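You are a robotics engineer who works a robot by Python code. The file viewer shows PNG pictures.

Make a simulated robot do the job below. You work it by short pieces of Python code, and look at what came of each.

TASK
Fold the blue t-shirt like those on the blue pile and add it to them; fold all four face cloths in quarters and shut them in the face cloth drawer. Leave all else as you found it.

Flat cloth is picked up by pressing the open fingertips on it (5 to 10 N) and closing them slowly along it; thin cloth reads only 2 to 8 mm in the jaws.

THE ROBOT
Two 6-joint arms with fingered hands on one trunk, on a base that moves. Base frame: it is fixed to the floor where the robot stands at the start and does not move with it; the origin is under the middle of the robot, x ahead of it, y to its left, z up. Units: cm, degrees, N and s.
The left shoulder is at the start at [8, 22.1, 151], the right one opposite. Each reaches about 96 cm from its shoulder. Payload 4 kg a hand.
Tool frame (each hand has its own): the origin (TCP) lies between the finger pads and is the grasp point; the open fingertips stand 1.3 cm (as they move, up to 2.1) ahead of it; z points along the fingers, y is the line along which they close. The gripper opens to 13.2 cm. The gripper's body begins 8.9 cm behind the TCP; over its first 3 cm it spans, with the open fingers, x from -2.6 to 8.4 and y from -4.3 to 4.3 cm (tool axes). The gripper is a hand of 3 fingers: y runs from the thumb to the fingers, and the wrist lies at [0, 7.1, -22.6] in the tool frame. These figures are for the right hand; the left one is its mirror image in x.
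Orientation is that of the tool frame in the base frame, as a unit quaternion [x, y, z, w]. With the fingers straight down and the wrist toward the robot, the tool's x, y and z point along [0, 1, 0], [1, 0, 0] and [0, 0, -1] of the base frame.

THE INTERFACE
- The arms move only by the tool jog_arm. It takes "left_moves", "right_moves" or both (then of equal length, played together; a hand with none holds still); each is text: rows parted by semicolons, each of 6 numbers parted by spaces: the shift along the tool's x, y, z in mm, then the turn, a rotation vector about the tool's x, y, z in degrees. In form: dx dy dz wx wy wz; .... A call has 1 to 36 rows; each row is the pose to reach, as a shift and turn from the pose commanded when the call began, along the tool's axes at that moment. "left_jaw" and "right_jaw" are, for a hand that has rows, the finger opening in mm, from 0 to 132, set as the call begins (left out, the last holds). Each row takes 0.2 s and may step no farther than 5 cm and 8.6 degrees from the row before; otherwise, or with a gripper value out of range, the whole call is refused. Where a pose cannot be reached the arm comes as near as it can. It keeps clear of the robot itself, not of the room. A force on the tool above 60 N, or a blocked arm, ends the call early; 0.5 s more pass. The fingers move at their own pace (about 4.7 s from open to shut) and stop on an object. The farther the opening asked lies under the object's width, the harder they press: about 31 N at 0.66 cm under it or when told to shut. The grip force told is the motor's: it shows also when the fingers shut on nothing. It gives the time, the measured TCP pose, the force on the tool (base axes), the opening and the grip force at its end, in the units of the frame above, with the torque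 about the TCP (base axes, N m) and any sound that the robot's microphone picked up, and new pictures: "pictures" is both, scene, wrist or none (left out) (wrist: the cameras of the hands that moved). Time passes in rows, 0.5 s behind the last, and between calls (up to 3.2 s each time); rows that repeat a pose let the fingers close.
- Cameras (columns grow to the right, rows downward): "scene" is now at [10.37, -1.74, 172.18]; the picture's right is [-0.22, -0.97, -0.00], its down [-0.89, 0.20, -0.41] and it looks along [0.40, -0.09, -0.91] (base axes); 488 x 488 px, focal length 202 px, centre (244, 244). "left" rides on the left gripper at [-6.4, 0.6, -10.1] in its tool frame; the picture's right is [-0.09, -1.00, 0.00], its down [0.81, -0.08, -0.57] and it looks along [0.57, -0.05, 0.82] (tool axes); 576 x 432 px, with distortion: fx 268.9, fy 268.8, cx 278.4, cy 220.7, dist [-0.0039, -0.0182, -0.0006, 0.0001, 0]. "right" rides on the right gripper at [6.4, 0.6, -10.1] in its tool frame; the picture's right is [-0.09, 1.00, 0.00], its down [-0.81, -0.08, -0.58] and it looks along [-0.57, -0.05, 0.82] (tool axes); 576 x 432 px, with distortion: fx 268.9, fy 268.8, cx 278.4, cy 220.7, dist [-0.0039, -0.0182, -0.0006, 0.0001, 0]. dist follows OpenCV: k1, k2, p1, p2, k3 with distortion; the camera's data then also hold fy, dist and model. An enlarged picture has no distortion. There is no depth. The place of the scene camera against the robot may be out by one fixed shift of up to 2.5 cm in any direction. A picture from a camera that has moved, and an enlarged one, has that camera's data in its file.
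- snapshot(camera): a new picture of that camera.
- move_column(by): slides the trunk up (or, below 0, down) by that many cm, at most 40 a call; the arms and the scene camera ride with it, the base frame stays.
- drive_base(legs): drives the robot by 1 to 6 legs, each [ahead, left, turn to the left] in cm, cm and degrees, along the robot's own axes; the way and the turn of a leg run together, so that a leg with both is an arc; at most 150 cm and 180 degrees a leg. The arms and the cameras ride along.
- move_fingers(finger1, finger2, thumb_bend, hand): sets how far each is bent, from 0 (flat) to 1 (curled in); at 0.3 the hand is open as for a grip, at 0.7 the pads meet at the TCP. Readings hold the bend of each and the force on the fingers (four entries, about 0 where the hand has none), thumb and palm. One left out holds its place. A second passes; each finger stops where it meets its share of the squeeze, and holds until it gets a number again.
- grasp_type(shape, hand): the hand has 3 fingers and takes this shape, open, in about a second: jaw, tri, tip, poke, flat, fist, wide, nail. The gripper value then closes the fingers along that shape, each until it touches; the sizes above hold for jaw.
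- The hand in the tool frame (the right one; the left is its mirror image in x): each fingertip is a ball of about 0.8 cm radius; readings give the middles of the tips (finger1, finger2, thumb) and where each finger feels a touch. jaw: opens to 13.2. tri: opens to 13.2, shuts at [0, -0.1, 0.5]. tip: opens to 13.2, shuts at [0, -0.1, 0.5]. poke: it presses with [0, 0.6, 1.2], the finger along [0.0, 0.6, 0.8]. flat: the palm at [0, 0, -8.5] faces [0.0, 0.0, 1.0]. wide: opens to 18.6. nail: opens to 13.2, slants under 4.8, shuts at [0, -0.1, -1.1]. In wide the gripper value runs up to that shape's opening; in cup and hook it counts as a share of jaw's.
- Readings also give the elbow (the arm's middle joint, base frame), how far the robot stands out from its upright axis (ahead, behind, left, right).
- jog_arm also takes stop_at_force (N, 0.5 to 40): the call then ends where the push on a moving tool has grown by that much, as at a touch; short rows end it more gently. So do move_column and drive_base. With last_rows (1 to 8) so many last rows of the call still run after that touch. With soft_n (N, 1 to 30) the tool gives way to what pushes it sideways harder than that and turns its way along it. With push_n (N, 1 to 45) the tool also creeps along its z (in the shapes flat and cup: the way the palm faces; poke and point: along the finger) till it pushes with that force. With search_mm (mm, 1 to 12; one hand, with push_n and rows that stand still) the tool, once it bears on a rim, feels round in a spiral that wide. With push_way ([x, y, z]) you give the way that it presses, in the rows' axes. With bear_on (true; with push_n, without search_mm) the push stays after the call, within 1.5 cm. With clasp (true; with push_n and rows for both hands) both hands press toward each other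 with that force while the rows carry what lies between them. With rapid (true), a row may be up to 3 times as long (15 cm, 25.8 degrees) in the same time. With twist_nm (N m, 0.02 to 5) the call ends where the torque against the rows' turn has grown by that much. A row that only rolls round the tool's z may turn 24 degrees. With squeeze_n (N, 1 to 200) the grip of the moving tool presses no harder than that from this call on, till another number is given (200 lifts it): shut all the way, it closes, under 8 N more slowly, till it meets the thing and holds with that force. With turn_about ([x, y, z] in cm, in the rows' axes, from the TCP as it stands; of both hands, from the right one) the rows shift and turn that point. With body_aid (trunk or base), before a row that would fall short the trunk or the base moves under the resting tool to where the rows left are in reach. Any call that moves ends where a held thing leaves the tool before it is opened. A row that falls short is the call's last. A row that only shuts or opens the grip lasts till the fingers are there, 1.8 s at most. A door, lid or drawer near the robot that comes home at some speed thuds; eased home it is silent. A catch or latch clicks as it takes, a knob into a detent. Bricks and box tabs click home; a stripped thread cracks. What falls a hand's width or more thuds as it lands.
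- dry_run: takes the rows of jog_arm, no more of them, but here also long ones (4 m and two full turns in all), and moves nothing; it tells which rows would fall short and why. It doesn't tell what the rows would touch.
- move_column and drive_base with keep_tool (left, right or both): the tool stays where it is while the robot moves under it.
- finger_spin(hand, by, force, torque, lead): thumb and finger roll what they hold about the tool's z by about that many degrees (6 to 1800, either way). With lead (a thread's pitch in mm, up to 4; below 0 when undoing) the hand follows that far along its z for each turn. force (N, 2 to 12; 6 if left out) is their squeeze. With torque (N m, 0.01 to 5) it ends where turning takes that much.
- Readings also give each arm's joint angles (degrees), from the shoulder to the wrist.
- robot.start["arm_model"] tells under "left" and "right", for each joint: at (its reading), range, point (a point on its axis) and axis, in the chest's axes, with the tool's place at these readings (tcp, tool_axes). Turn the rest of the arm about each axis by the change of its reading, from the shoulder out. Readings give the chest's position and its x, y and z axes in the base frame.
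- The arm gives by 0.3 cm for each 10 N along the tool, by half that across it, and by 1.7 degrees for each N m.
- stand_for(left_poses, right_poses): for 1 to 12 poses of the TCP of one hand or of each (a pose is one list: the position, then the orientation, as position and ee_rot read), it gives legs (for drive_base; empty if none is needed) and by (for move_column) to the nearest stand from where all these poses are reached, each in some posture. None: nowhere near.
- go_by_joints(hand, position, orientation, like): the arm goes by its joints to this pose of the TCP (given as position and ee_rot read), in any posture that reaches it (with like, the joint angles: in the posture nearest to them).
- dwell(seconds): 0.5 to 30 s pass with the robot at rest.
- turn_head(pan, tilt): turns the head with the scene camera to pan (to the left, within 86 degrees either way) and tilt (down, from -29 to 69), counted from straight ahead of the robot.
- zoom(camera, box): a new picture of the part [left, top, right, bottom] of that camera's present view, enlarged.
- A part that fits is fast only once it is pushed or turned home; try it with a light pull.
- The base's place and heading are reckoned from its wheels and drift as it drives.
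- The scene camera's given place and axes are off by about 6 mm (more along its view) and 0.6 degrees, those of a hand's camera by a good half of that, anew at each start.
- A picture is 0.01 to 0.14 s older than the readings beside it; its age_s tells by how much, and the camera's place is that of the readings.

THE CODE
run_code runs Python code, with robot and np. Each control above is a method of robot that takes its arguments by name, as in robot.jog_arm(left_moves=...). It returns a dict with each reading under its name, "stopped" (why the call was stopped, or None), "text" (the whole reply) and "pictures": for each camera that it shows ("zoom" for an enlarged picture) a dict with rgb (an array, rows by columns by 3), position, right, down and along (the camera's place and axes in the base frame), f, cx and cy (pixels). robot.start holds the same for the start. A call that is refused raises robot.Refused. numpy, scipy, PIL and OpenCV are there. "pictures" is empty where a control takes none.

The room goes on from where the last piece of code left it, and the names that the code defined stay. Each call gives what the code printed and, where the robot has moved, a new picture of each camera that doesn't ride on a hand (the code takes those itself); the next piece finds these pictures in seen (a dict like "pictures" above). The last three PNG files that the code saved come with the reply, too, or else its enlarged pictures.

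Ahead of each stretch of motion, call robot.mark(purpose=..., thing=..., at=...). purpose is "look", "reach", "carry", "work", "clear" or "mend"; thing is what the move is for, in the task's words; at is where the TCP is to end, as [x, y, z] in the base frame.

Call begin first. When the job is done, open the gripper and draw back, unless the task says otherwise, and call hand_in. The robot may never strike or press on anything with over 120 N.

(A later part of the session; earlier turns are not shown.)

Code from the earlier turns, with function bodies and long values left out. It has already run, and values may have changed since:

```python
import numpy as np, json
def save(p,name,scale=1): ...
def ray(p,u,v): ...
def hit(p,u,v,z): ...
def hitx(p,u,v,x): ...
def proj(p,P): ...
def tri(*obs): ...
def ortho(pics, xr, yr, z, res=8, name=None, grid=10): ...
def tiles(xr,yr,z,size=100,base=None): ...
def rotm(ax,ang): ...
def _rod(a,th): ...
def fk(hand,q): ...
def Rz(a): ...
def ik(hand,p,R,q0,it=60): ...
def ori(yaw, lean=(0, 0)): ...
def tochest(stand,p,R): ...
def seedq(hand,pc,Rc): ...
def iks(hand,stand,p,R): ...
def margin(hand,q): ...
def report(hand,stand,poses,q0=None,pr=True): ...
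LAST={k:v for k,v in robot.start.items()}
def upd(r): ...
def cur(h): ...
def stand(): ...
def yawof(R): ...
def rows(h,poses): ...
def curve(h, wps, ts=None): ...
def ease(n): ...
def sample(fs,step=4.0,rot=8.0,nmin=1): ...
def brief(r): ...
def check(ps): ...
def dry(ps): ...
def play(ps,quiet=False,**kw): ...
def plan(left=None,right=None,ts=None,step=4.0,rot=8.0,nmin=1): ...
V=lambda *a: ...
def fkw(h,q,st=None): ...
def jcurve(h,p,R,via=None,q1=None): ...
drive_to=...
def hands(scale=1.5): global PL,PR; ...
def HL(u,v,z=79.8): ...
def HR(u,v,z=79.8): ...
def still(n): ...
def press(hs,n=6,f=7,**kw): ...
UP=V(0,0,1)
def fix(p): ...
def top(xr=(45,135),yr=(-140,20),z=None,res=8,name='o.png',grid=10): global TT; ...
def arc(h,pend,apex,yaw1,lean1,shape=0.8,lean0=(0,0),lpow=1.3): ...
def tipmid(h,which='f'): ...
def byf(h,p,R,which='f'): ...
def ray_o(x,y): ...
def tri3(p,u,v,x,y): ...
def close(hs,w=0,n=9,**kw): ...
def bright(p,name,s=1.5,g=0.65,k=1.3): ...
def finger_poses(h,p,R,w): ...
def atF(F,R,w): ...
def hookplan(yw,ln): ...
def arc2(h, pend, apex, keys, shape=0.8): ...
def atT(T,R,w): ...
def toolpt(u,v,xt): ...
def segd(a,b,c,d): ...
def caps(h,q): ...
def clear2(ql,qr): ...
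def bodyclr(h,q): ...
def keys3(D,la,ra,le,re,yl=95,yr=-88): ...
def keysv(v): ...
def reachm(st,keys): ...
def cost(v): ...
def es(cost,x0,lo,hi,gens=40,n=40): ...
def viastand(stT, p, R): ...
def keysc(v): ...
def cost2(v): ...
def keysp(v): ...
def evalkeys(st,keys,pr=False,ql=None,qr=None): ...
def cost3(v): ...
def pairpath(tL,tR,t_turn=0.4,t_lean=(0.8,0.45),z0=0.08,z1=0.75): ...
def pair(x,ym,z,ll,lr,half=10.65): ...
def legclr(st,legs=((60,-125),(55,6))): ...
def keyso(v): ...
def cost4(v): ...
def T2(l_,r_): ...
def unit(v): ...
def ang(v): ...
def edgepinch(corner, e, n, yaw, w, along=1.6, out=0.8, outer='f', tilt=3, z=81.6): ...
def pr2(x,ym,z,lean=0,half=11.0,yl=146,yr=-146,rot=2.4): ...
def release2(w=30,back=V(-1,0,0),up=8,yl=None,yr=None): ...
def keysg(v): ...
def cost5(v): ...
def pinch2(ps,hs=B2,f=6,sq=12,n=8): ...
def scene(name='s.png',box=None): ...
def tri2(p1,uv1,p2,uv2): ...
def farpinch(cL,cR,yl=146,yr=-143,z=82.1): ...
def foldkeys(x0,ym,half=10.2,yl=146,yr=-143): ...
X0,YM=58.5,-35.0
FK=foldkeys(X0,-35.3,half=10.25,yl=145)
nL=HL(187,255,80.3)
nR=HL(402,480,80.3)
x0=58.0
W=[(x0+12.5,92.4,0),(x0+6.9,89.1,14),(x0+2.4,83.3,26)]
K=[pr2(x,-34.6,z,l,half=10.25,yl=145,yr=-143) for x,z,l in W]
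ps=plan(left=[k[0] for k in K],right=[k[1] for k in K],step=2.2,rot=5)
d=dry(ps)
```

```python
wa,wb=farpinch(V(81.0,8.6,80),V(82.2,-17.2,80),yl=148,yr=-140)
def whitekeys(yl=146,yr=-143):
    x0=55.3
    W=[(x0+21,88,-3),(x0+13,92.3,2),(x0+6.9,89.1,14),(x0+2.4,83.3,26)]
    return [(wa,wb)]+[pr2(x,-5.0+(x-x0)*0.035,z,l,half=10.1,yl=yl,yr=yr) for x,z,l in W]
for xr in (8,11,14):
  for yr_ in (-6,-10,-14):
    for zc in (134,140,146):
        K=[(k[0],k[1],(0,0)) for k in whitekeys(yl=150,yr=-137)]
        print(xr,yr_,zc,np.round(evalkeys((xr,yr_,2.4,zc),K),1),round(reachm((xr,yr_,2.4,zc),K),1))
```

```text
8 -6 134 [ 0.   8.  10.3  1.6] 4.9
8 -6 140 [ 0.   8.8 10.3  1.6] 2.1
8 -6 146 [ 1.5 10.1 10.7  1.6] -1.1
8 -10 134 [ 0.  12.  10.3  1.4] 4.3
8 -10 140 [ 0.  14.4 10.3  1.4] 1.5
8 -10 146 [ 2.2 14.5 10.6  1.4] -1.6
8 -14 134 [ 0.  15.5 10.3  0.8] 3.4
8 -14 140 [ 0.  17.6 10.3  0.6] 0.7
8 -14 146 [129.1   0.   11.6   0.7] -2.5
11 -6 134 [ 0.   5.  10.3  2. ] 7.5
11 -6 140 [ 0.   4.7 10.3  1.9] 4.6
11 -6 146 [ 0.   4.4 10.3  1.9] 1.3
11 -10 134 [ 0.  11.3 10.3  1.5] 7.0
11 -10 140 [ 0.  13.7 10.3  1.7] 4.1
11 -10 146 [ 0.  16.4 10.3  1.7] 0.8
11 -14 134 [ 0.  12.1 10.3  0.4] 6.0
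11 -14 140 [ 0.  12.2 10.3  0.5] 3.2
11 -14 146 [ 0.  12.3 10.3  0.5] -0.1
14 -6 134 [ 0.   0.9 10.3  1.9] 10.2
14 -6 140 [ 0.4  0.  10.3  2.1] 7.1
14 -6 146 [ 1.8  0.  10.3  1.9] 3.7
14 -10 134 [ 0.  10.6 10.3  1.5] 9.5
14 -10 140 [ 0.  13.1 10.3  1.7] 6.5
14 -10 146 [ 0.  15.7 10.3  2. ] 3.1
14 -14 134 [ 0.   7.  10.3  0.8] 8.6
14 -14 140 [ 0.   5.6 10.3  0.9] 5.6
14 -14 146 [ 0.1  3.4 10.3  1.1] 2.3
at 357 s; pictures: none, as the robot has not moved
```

```python
stT=(9.0,-13.0,2.4,137.0);DZ=stand()[3]-stT[3]
wa,wb=farpinch(V(81.0,8.6,80),V(82.2,-17.2,80),yl=150,yr=-138)
vl=viastand(stT,wa[0]+V(-1,0,6),wa[1]);vr=viastand(stT,wb[0]+V(-1,0,6),wb[1])
pL,RL=cur('left');pR,RR=cur('right')
ps=plan(left=[(pL+V(-.3,0,.3),RL),(pL+V(-1.2,0,2),RL),(pL+V(-1,0.5,8),ori(146,(12,0))),vl],right=[(pR+V(-.3,0,.3),RR),(pR+V(-1.2,0,2),RR),(pR+V(-1,0.5,8),ori(-139,(12,0))),vr],ts=[.22,.38,.6,1],nmin=10)
check(ps);d=dry(ps);print([np.round(p[0],1) for p in ps['left']])
if 'every row' in d['text']:
    robot.mark(purpose='clear',thing='pink face cloth',at=[float(v) for v in vr[0]])
    r=play(ps,left_jaw=27,right_jaw=27)
    hands();top(xr=(45,105),yr=(-85,15),res=10)
```

```text
left n 19 max err 0.0 cm 0.0 deg min margin 19 min elbow z 108 end q [ -3.  33.  68.  19. -68. 149.]
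right n 19 max err 0.0 cm 0.0 deg min margin 20 min elbow z 108 end q [-13.  37.  62.  18. -65. 151.]
dry: every row is in reach
left fingertips at the last pose, as now bent (base frame): [[77.4, -15.8, 96.9], [75.5, -17.4, 96.7], [77.3, -17.1, 96.9]]
right fingertips at the last pose, as now bent (base frame): [[77.8, -38.2, 96.7], [76.1, -36.5, 96.7], [78.3, -36.2, 96.8]]
[array([ 59.9, -24.4,  83.3]), array([ 59.9, -24.4,  83.3]), array([ 59.8, -24.4,  83.4]), array([ 59.7, -24.4,  83.5]), array([ 59.5, -24.4,  83.7]), array([ 59.1, -24.4,  84.2]), array([ 58.8, -24.4,  84.9]), array([ 58.7, -24.4,  86. ]), array([ 58.8, -24.3,  87.6]), array([ 58.8, -24.1,  89.4]), array([ 58.9, -23.9,  91. ]), array([ 59.3, -23.6,  92.2]), array([ 60.5, -23.1,  93.2]), array([ 62.4, -22.3,  94.2]), array([ 65.1, -21.2,  95.2]), array([ 68.3, -20. ,  96. ]), array([ 71.9, -18.6,  96.6]), array([ 75.1, -17.4,  97.1]), array([ 76.7, -16.8,  97.2])]
t=361.9 stopped=None
 l p=[ 76.72 -16.73  97.3 ] yaw=150 F=[0.1, 0.0, 0.0] w=2.88 g=0.2 q=[-3, 32, 71, 19, -69, 149]
 r p=[ 77.55 -36.77  97.35] yaw=-138 F=[0.0, 0.0, -0.1] w=2.9 g=0.1 q=[-13, 36, 65, 17, -66, 152]
 base [6.23, -35.61, 2.4] chest z 146.13
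 left joints allow a turn about the tool's z of: [80.0, -20.0] | right joints allow a turn about the tool's z of: [10.0, -70.0]
at 362 s; pictures: scene, hands.png, o.png
```

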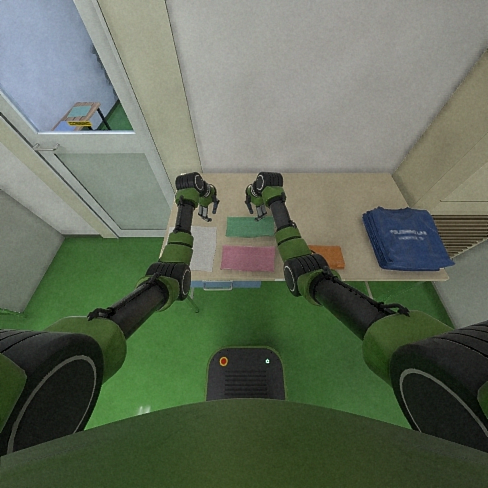

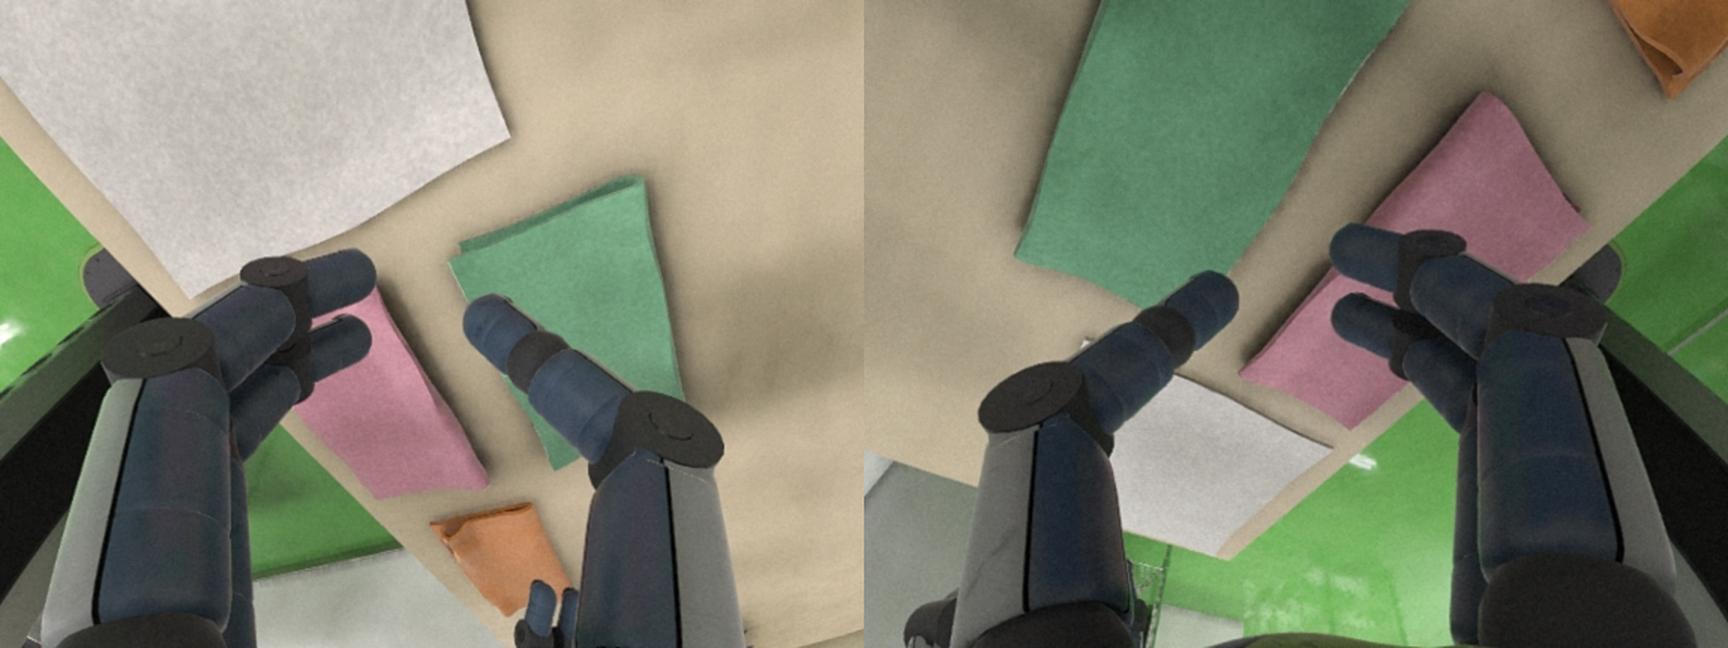

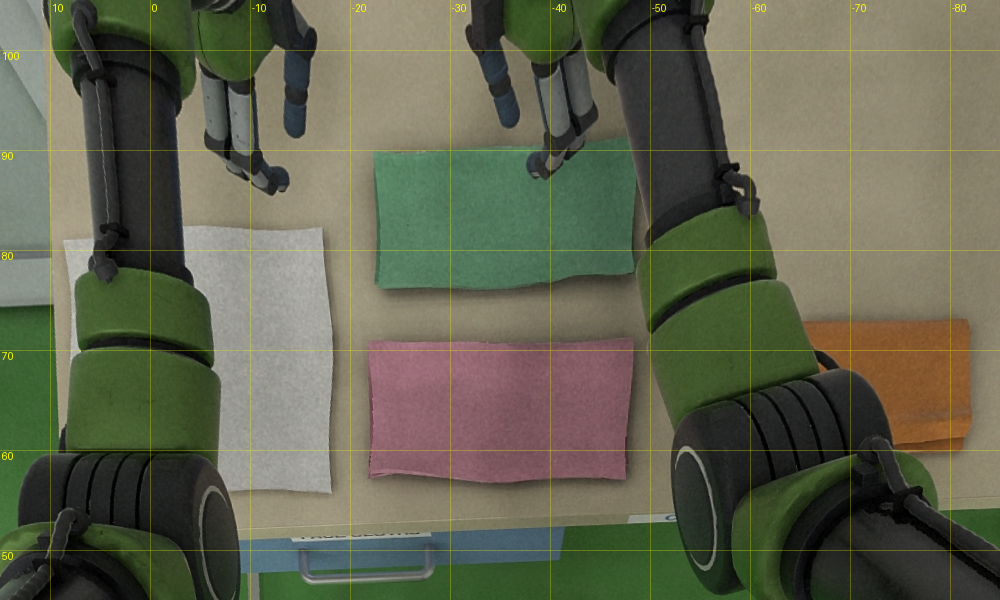

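```python
robot.mark(purpose='reach',thing='white face cloth',at=[float(v) for v in wb[0]])
r=drive_to(stT[0]-0.33,stT[1],stT[2])
r=upd(robot.move_column(by=-round(DZ,1)));brief(r)
hands();top(xr=(40,100),yr=(-85,15),res=10)
```

```text
t=364.2 stopped=None
 l p=[79.28  5.84 97.26] yaw=150 F=[0.1, -0.5, 0.5] w=2.88 g=0.0 q=[-3, 32, 71, 19, -69, 149]
 r p=[ 80.09 -14.23  97.3 ] yaw=-138 F=[0.2, 0.3, -0.6] w=2.9 g=0.0 q=[-13, 36, 65, 17, -66, 152]
 base [8.37, -12.83, 2.5] chest z 146.13
t=366.0 stopped=None
 l p=[79.23  5.71 88.27] yaw=150 F=[-0.4, -0.1, 1.0] w=2.88 g=0.1 q=[-3, 32, 71, 19, -69, 149]
 r p=[ 80.03 -14.39  88.31] yaw=-138 F=[0.3, -0.6, 0.0] w=2.9 g=0.1 q=[-13, 36, 65, 17, -66, 152]
 base [8.37, -12.84, 2.5] chest z 137.03
at 366 s; pictures: scene, hands.png, o.png
```

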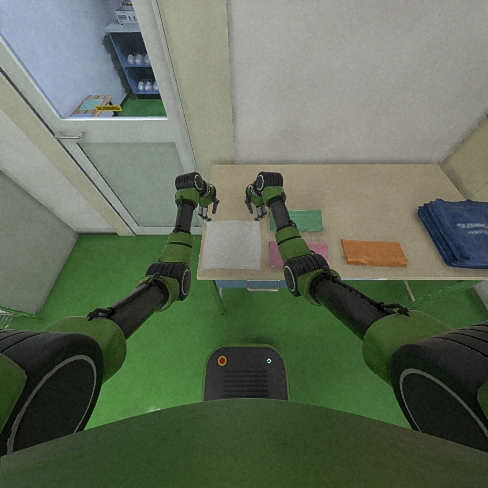

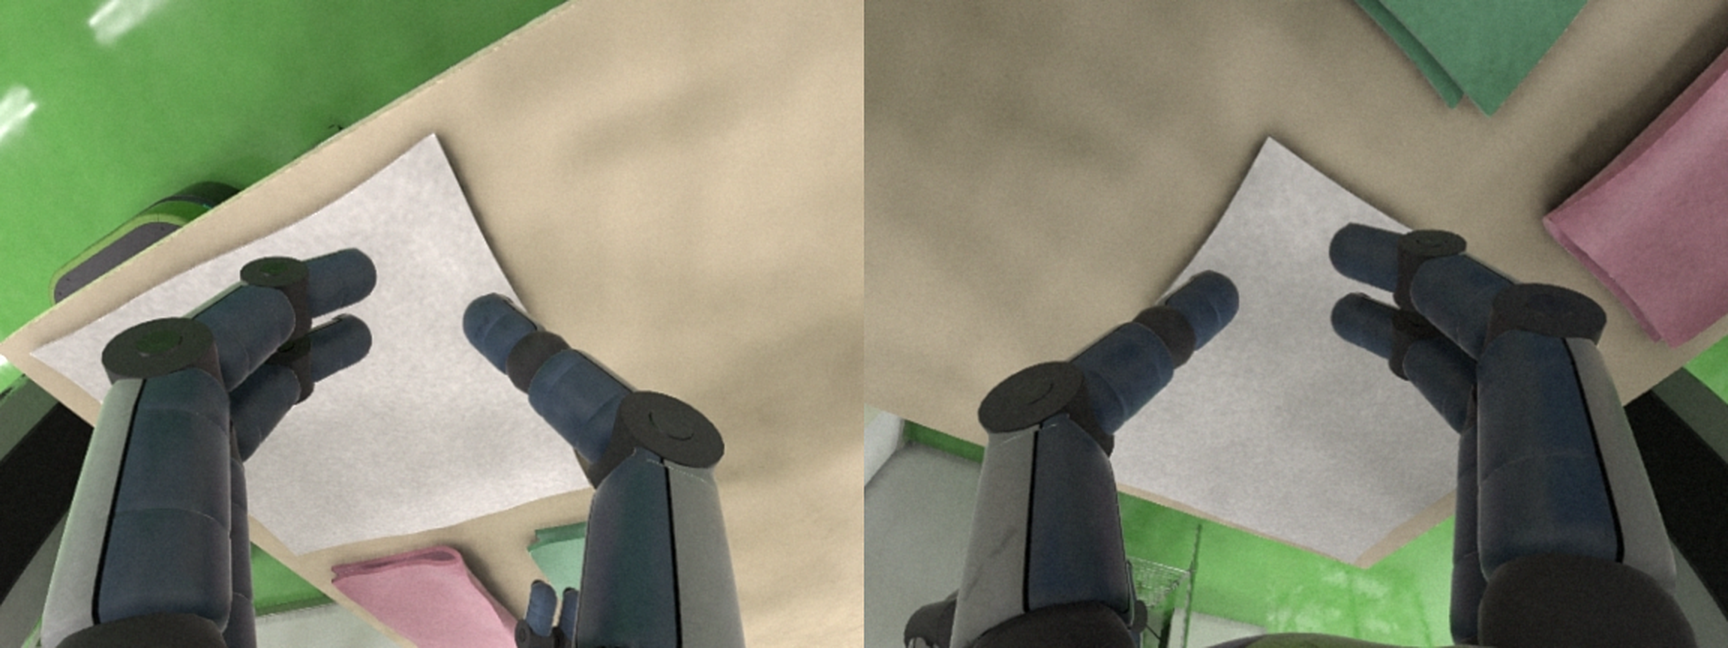

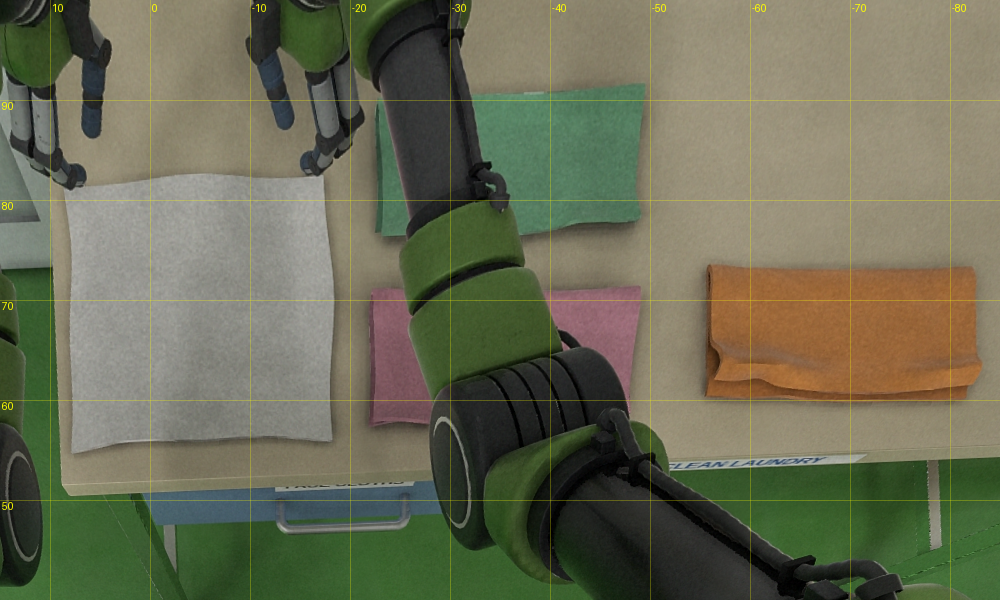

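```python
cL=HL(435,133,80.4);cR=HR(1269,136,80.4);print(cL,cR,HL(500,268,80.4),HR(1195,255,80.4))
wnL=HL(29,354,80.3);wnR=HL(296,554,80.3);print(wnL,wnR,HR(1356,561,80.3))
a,b=farpinch(cL+V(0.1,0,0),cR+V(0,0.1,0),yl=147,yr=-138)
print(finger_poses('left',*a,28),finger_poses('right',*b,28))
ps=plan(left=[(a[0]+UP*2,a[1]),a],right=[(b[0]+UP*2,b[1]),b],ts=[.6,1],nmin=5)
check(ps);d=dry(ps)
if 'every row' in d['text'] and abs(cL[0]-81)<1 and abs(cR[1]+17.2)<1: print(pinch2(ps))
```

```text
[81.27  8.96 80.4 ] [ 82.36 -17.12  80.4 ] [81.76  2.14 80.4 ] [ 82.21 -10.79  80.4 ]
[54.43  8.25 80.3 ] [ 55.76 -17.82  80.3 ] [55.21  7.24 80.3 ]
[array([78. ,  6.2, 81.7]), array([79.3,  8.3, 81.7]), array([82.4,  4.8, 81.6])] [array([ 80.4, -16.6,  81.7]), array([ 78.8, -14.8,  81.7]), array([ 83. , -12.7,  81.6])]
left n 5 max err 0.0 cm 0.0 deg min margin 25 min elbow z 108 end q [ -3.  36.  54.  23. -59. 141.]
right n 5 max err 0.0 cm 0.0 deg min margin 21 min elbow z 109 end q [-13.  40.  47.  20. -53. 146.]
dry: every row is in reach
left fingertips at the last pose, as now bent (base frame): [[79.4, 8.1, 81.6], [78.0, 6.2, 81.6], [82.4, 4.8, 81.6]]
right fingertips at the last pose, as now bent (base frame): [[80.5, -16.5, 81.6], [78.9, -14.7, 81.6], [83.0, -12.6, 81.6]]
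t=369.3 stopped=None
 l p=[80.55  6.02 81.64] yaw=147 F=[-0.4, -0.4, 5.8] w=2.75 g=0.1 q=[-2, 36, 53, 23, -58, 140]
 r p=[ 81.34 -14.18  81.63] yaw=-138 F=[-1.1, -0.1, 7.2] w=2.8 g=0.2 q=[-13, 40, 45, 20, -53, 146]
 base [8.37, -12.84, 2.5] chest z 137.03
 left joints allow a turn about the tool's z of: [40.0, -20.0] | right joints allow a turn about the tool's z of: [10.0, -30.0]
t=373.0 stopped=None
 l p=[80.63  5.97 81.71] yaw=147 F=[-0.1, -1.4, 5.3] w=0.0 g=11.8 q=[-2, 36, 54, 23, -58, 140]
 r p=[ 81.37 -14.07  81.62] yaw=-138 F=[0.3, 0.7, 5.1] w=0.0 g=12.3 q=[-13, 40, 46, 20, -52, 146]
 base [8.37, -12.84, 2.5] chest z 137.03
 left joints allow a turn about the tool's z of: [40.0, -20.0] | right joints allow a turn about the tool's z of: [10.0, -30.0]
True
at 373 s; pictures: scene, before.png, hands.png
```

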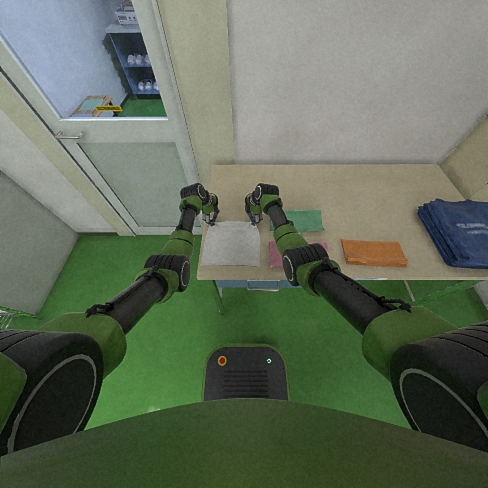

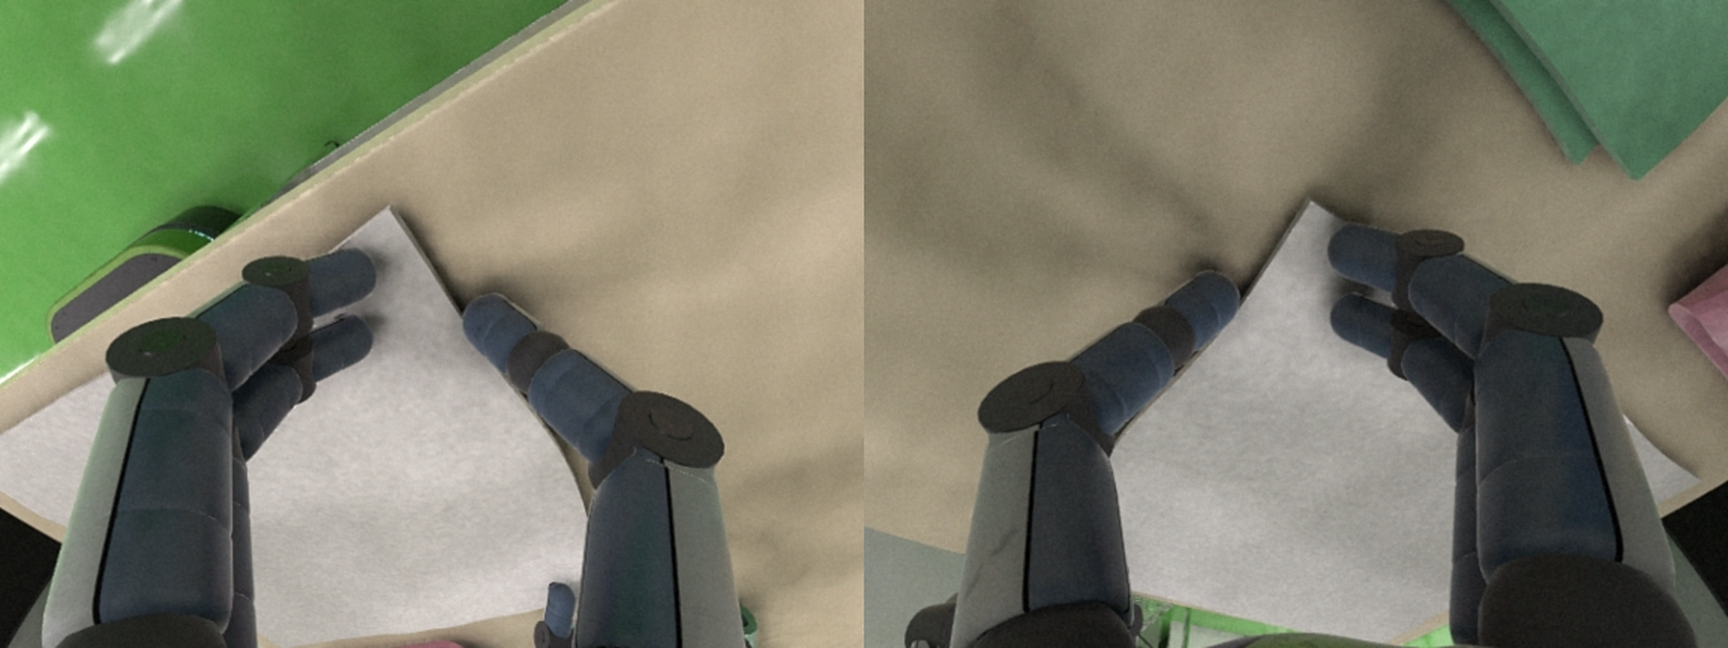

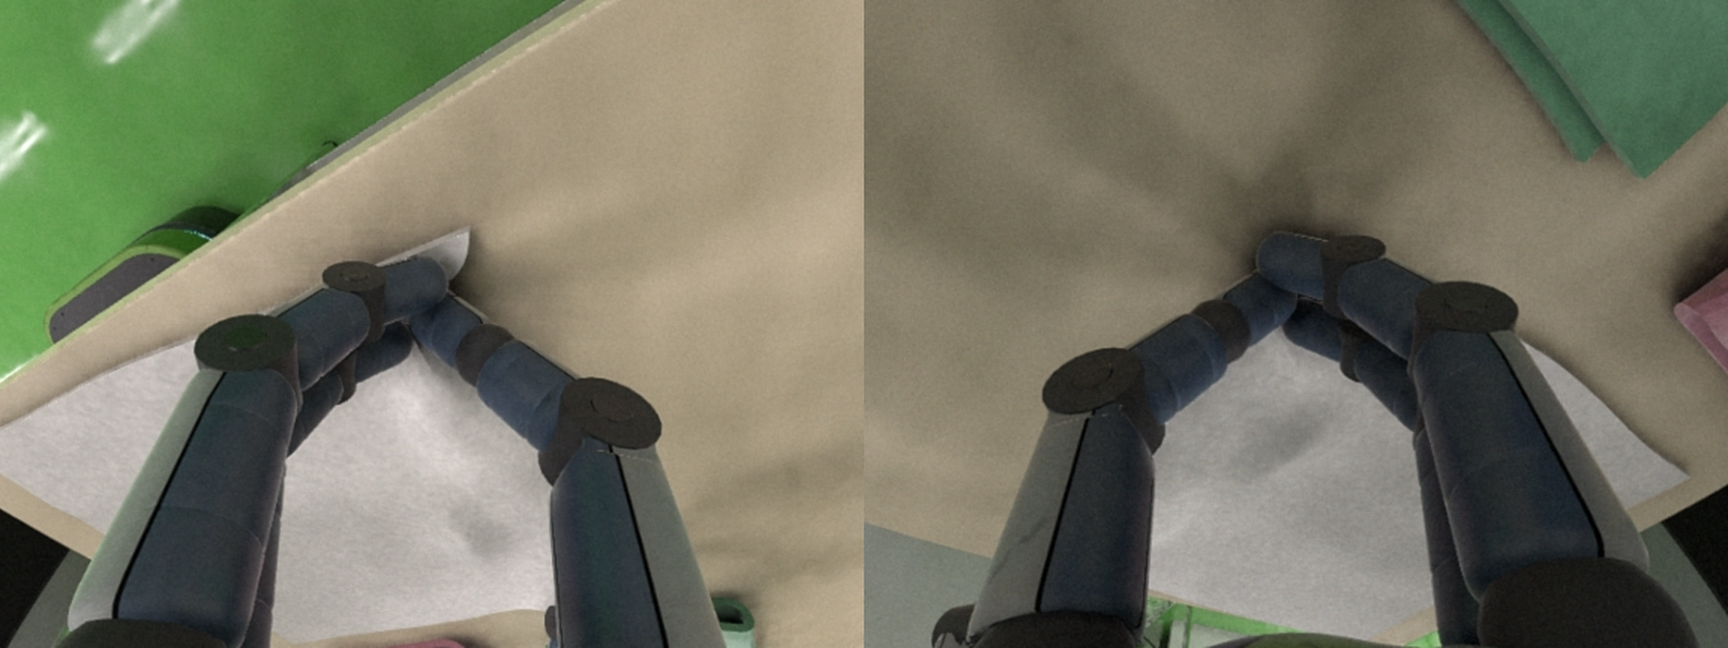

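```python
robot.mark(purpose='work',thing='white face cloth',at=[59,-15,83.3])
pL,RL=cur('left');pR,RR=cur('right')
ps=plan(left=[(pL+V(-0.6,0,2.5),RL),(pL+V(-3,-.1,6),ori(147))],right=[(pR+V(-0.6,0,2.5),RR),(pR+V(-3,-.1,6),ori(-139))],step=1.8)
d=dry(ps)
r=play(ps);hands();scene(box=[180,170,310,300])
```

```text
dry: every row is in reach
left fingertips at the last pose, as now bent (base frame): [[78.1, 7.0, 87.0], [76.1, 5.4, 86.9], [78.0, 5.6, 87.0]]
right fingertips at the last pose, as now bent (base frame): [[79.0, -15.2, 86.9], [77.1, -13.8, 86.8], [78.7, -13.9, 87.0]]
t=374.9 stopped=None
 l p=[77.56  5.93 87.38] yaw=147 F=[-0.3, -0.7, 0.1] w=0.0 g=11.9 q=[-2, 29, 75, 22, -70, 146]
 r p=[ 78.3  -14.32  87.28] yaw=-139 F=[0.2, 0.3, 0.0] w=0.0 g=2.7 q=[-14, 32, 70, 17, -65, 153]
 base [8.37, -12.84, 2.5] chest z 137.03
 left joints allow a turn about the tool's z of: [100.0, -20.0] | right joints allow a turn about the tool's z of: [10.0, -90.0]
at 375 s; pictures: scene, hands.png, s.png
```

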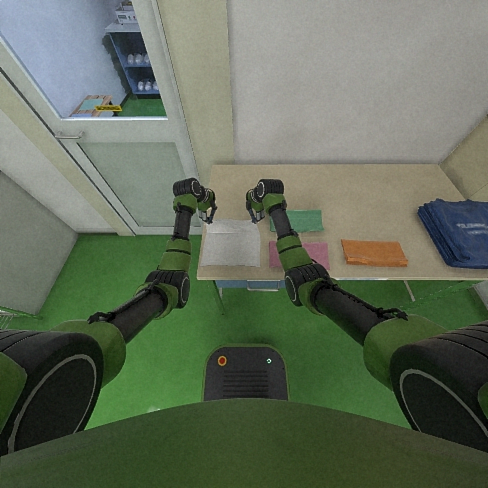

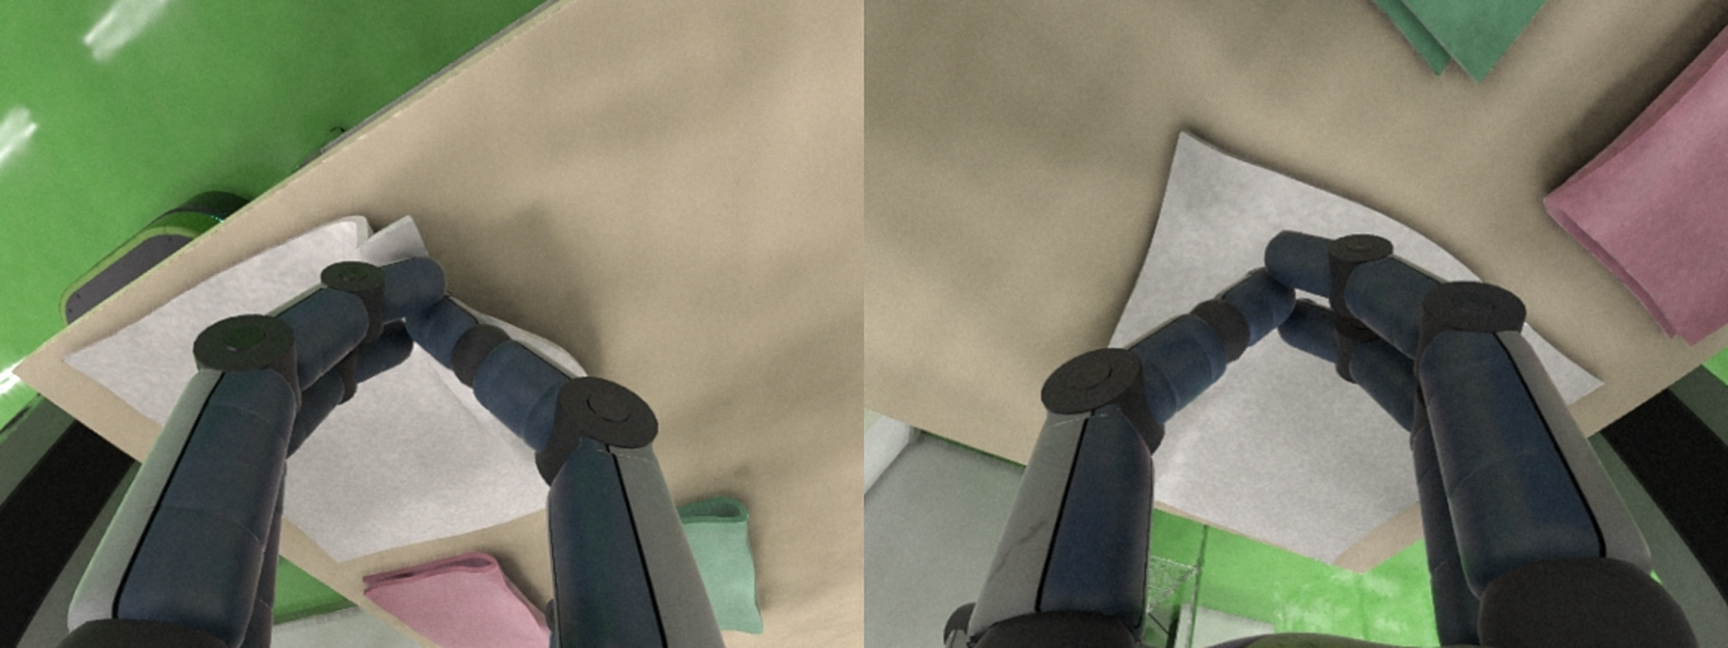

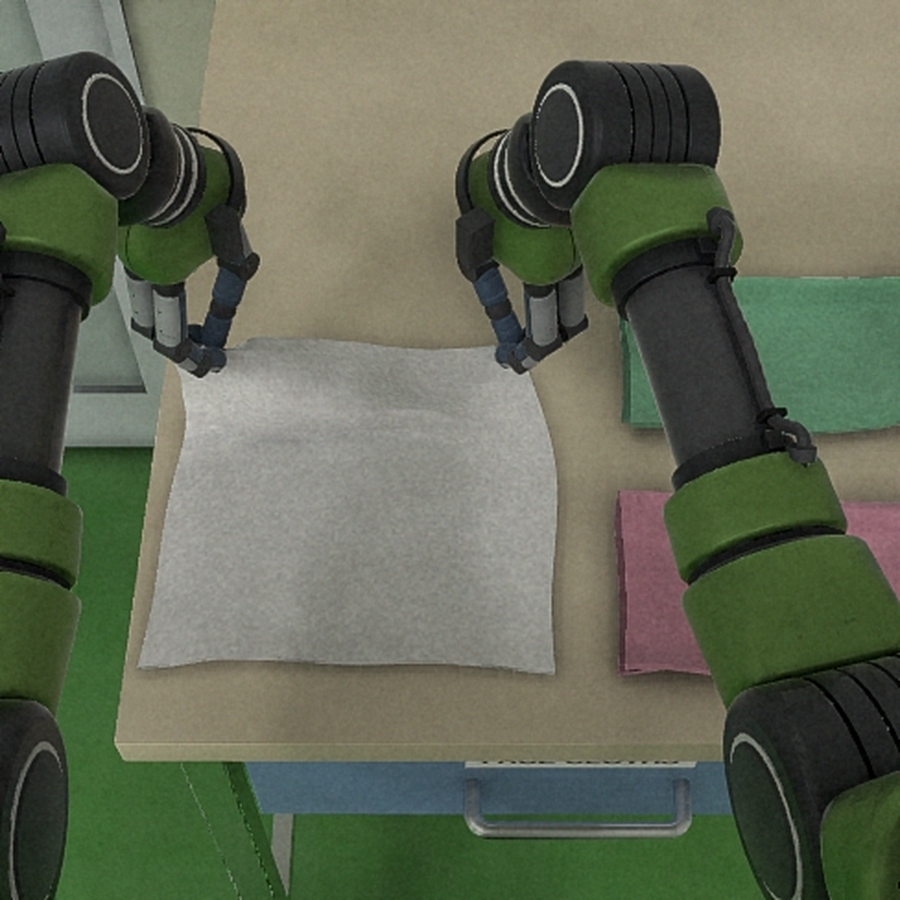

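```python
cR=HR(1183,131,80.5);e1=HR(1157,225,80.5);e2=HR(1300,178,80.5);print(cR,e1,e2)
e=unit((e1-cR)*V(1,1,0));n=V(-e[1],e[0],0);n=n if n[0]<0 else -n
print(e,n,ang(n) if callable(ang) else '')
yw=-146+np.degrees(np.arctan2(-n[1],-n[0]))
P=cR+e*3.2+n*1.25;P[2]=82.1
b=(P,ori(yw,V(np.cos(np.radians(yw)),np.sin(np.radians(yw)),0)[:2]*2))
print(yw,P,finger_poses('right',*b,30))
ps=plan(right=[(b[0]+V(-.5,0,3.5),b[1]),(b[0]+UP*1.5,b[1]),b],ts=[.55,.8,1],nmin=8)
check(ps);d=dry(ps)
```

```text
[ 83.57 -15.34  80.5 ] [ 82.75 -11.39  80.5 ] [ 78.91 -16.55  80.5 ]
[-0.2   0.98  0.  ] [-0.98 -0.2   0.  ] -168.29769702515836
-134.29769702515836 [ 81.7  -12.46  82.1 ] [array([ 80.9, -15. ,  81.7]), array([ 79.2, -13.3,  81.7]), array([ 83.3, -10.8,  81.6])]
right n 8 max err 0.0 cm 0.0 deg min margin 20 min elbow z 108 end q [-14.  43.  42.  22. -52. 142.]
dry: every row is in reach
right fingertips at the last pose, as now bent (base frame): [[82.4, -13.5, 81.8], [80.5, -11.9, 81.8], [82.1, -12.1, 81.8]]
at 375 s; pictures: scene
```

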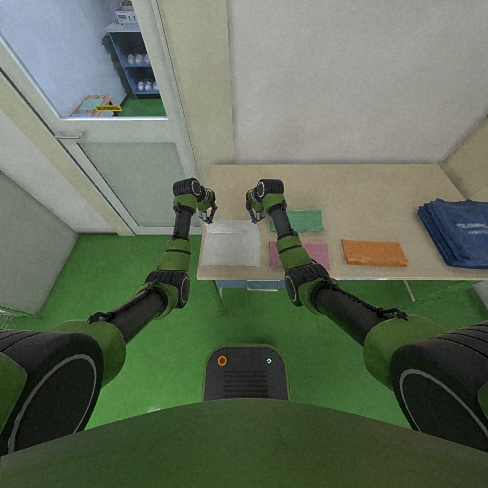

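```python
robot.mark(purpose='mend',thing='white face cloth',at=[float(v) for v in b[0]])
r=play(ps,quiet=True,right_jaw=30)
r=press(('right',),7,6)
hands()
```

```text
t=378.7 stopped=None
 l p=[77.51  5.88 87.42] yaw=147 F=[-0.2, 0.1, 0.3] w=0.0 g=11.9 q=[-2, 29, 74, 22, -70, 146]
 r p=[ 81.82 -12.4   81.63] yaw=-134 F=[-1.4, 0.0, 5.6] w=2.98 g=0.1 q=[-14, 43, 40, 22, -51, 142]
 base [8.37, -12.84, 2.5] chest z 137.04
 right joints allow a turn about the tool's z of: [20.0, -20.0]
at 379 s; pictures: scene, hands.png
```

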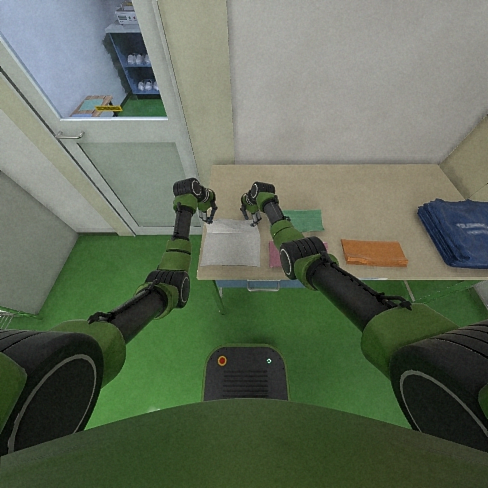

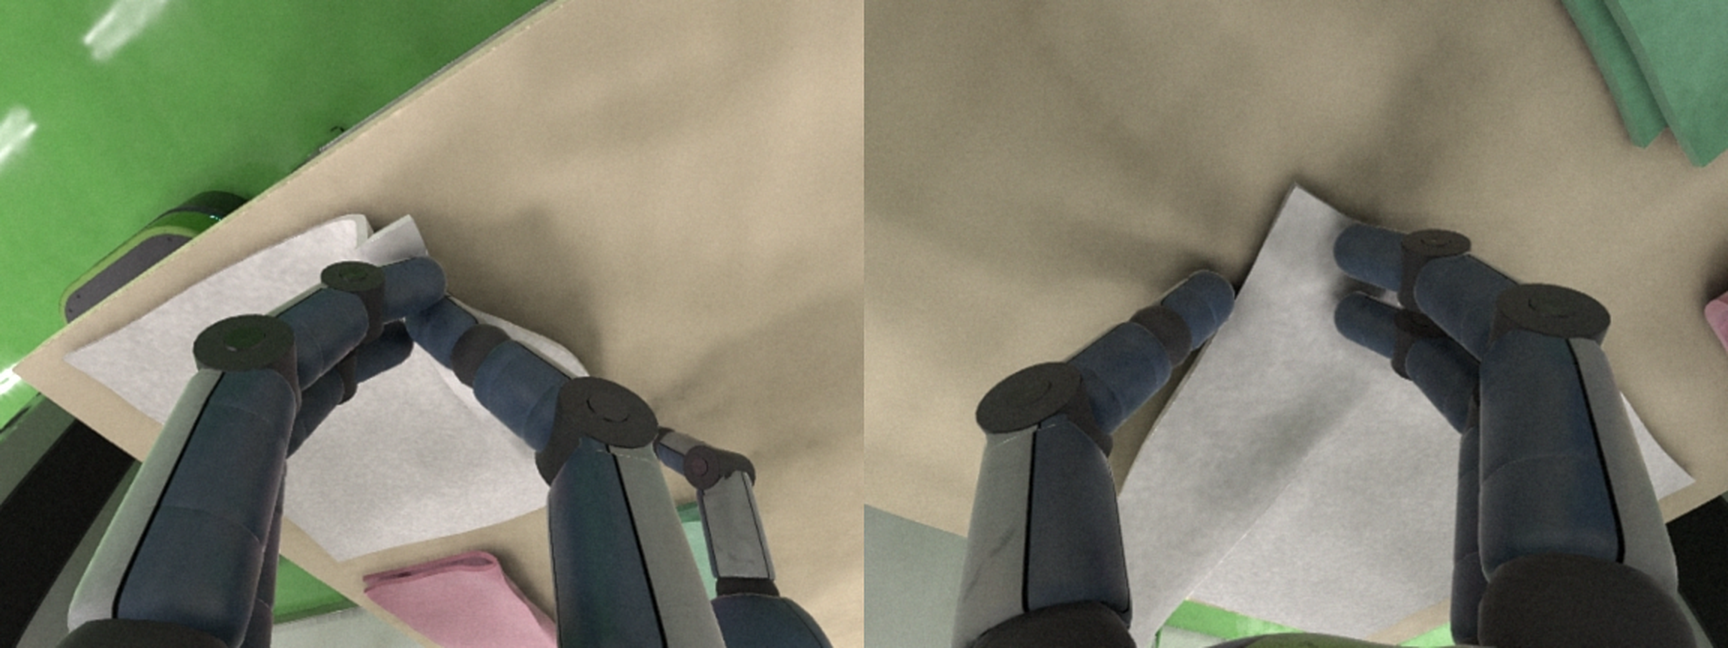

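```python
r=press(('right',),8,6,squeeze_n=12,right_jaw=0);hands()
print(LAST['right_fingertips'])
```

```text
t=382.0 stopped=None
 l p=[77.53  5.87 87.42] yaw=147 F=[-0.3, -0.1, 0.4] w=0.0 g=12.1 q=[-2, 29, 74, 22, -70, 146]
 r p=[ 81.9  -12.42  81.65] yaw=-134 F=[-0.2, -0.8, 6.0] w=0.0 g=12.3 q=[-14, 43, 40, 22, -51, 142]
 base [8.37, -12.84, 2.5] chest z 137.03
 right joints allow a turn about the tool's z of: [20.0, -20.0]
[[1.2, 0.85, 0.47], [-1.16, 0.92, 0.52], [-0.04, -0.93, 0.49]]
at 382 s; pictures: scene, hands.png
```

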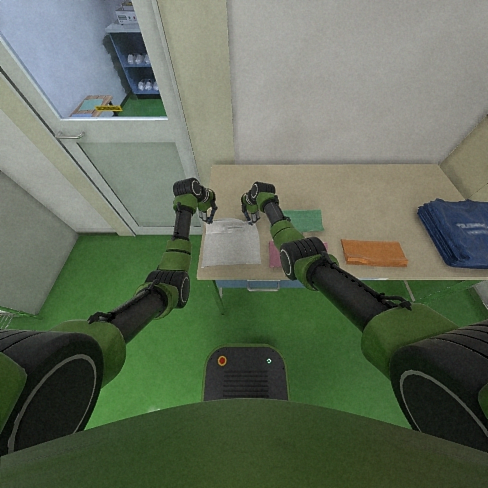

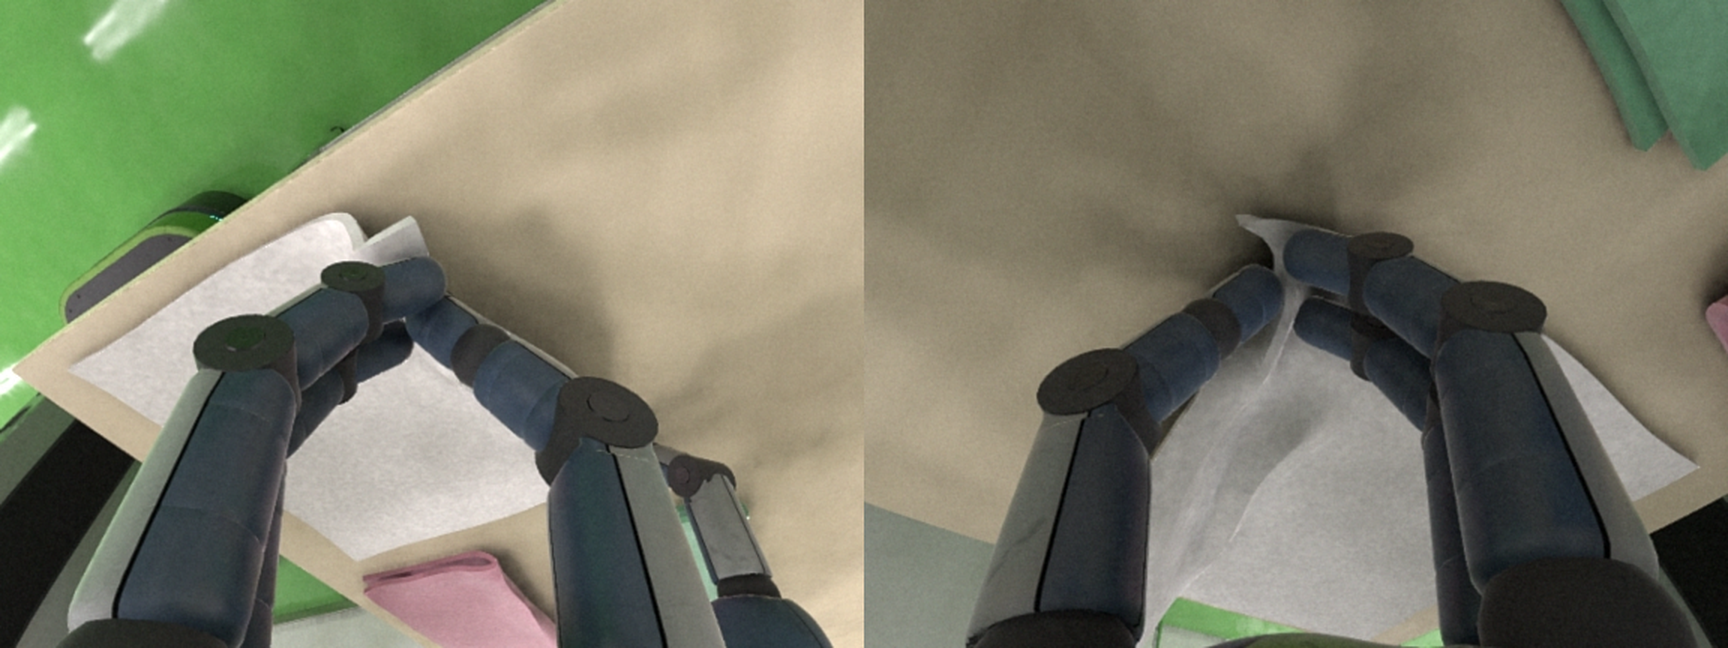

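```python
wnL=HL(70,371,80.3);wnR=HR(1699,466,80.3);print(wnL,wnR,HL(358,560,80.3))
mid=(wnL+wnR)/2;rot=np.degrees(np.arctan2(wnR[0]-wnL[0],wnL[1]-wnR[1]));print(mid,rot)
def wk(dx,z,l,half=10.0,dy=0):
    c=mid+Rz(rot)@V(dx,dy,0);return pr2(c[0],c[1],z,l,half=half,yl=144,yr=-143,rot=rot)
K=[wk(19.5,89,-2,half=9.8),wk(13,92.2,2)]
pR,RR=cur('right');pL,RL=cur('left')
ps=plan(left=[(pL+V(-.3,0,.3),RL),K[0][0],K[1][0]],right=[(pR+V(-.8,-.1,2.5),RR),K[0][1],K[1][1]],ts=[.25,.62,1],step=2.2,rot=5)
print([round(float(np.linalg.norm(x[0]-y[0])),1) for x,y in zip(ps['left'],ps['right'])])
check(ps);d=dry(ps)
if 'every row' in d['text']:
    robot.mark(purpose='work',thing='white face cloth',at=[59,-15,83.3])
    r=play(ps);hands();top(xr=(45,100),yr=(-50,15),res=12)
```

```text
[55.85  7.75 80.3 ] [ 59.43 -18.22  80.3 ] [ 58.78 -18.35  80.3 ]
[57.64 -5.23 80.3 ] 7.852814530394883
[19.6, 19.4, 19.2, 19.1, 19.3, 19.6, 19.6, 19.7, 19.9, 20.0, 20.0]
left n 11 max err 0.0 cm 0.0 deg min margin 18 min elbow z 102 end q [ -2.  16. 101.  18. -80. 154.]
right n 11 max err 0.0 cm 0.0 deg min margin 17 min elbow z 104 end q [-16.  23.  91.  17. -76. 155.]
dry: every row is in reach
left fingertips at the last pose, as now bent (base frame): [[69.6, 7.6, 91.8], [67.9, 5.8, 91.6], [69.6, 6.2, 91.9]]
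right fingertips at the last pose, as now bent (base frame): [[72.0, -14.8, 91.4], [70.2, -13.2, 91.4], [72.3, -12.7, 91.4]]
t=384.6 stopped=None
 l p=[69.14  6.48 92.16] yaw=152 F=[0.3, -0.3, 0.6] w=0.0 g=11.7 q=[-2, 16, 102, 18, -80, 154]
 r p=[ 71.63 -13.42  91.87] yaw=-135 F=[0.2, 0.3, -0.9] w=0.0 g=12.0 q=[-16, 22, 92, 17, -76, 155]
 base [8.37, -12.84, 2.5] chest z 137.03
 left joints allow a turn about the tool's z of: [70.0, -10.0] | right joints allow a turn about the tool's z of: [10.0, -80.0]
at 385 s; pictures: scene, hands.png, o.png
```

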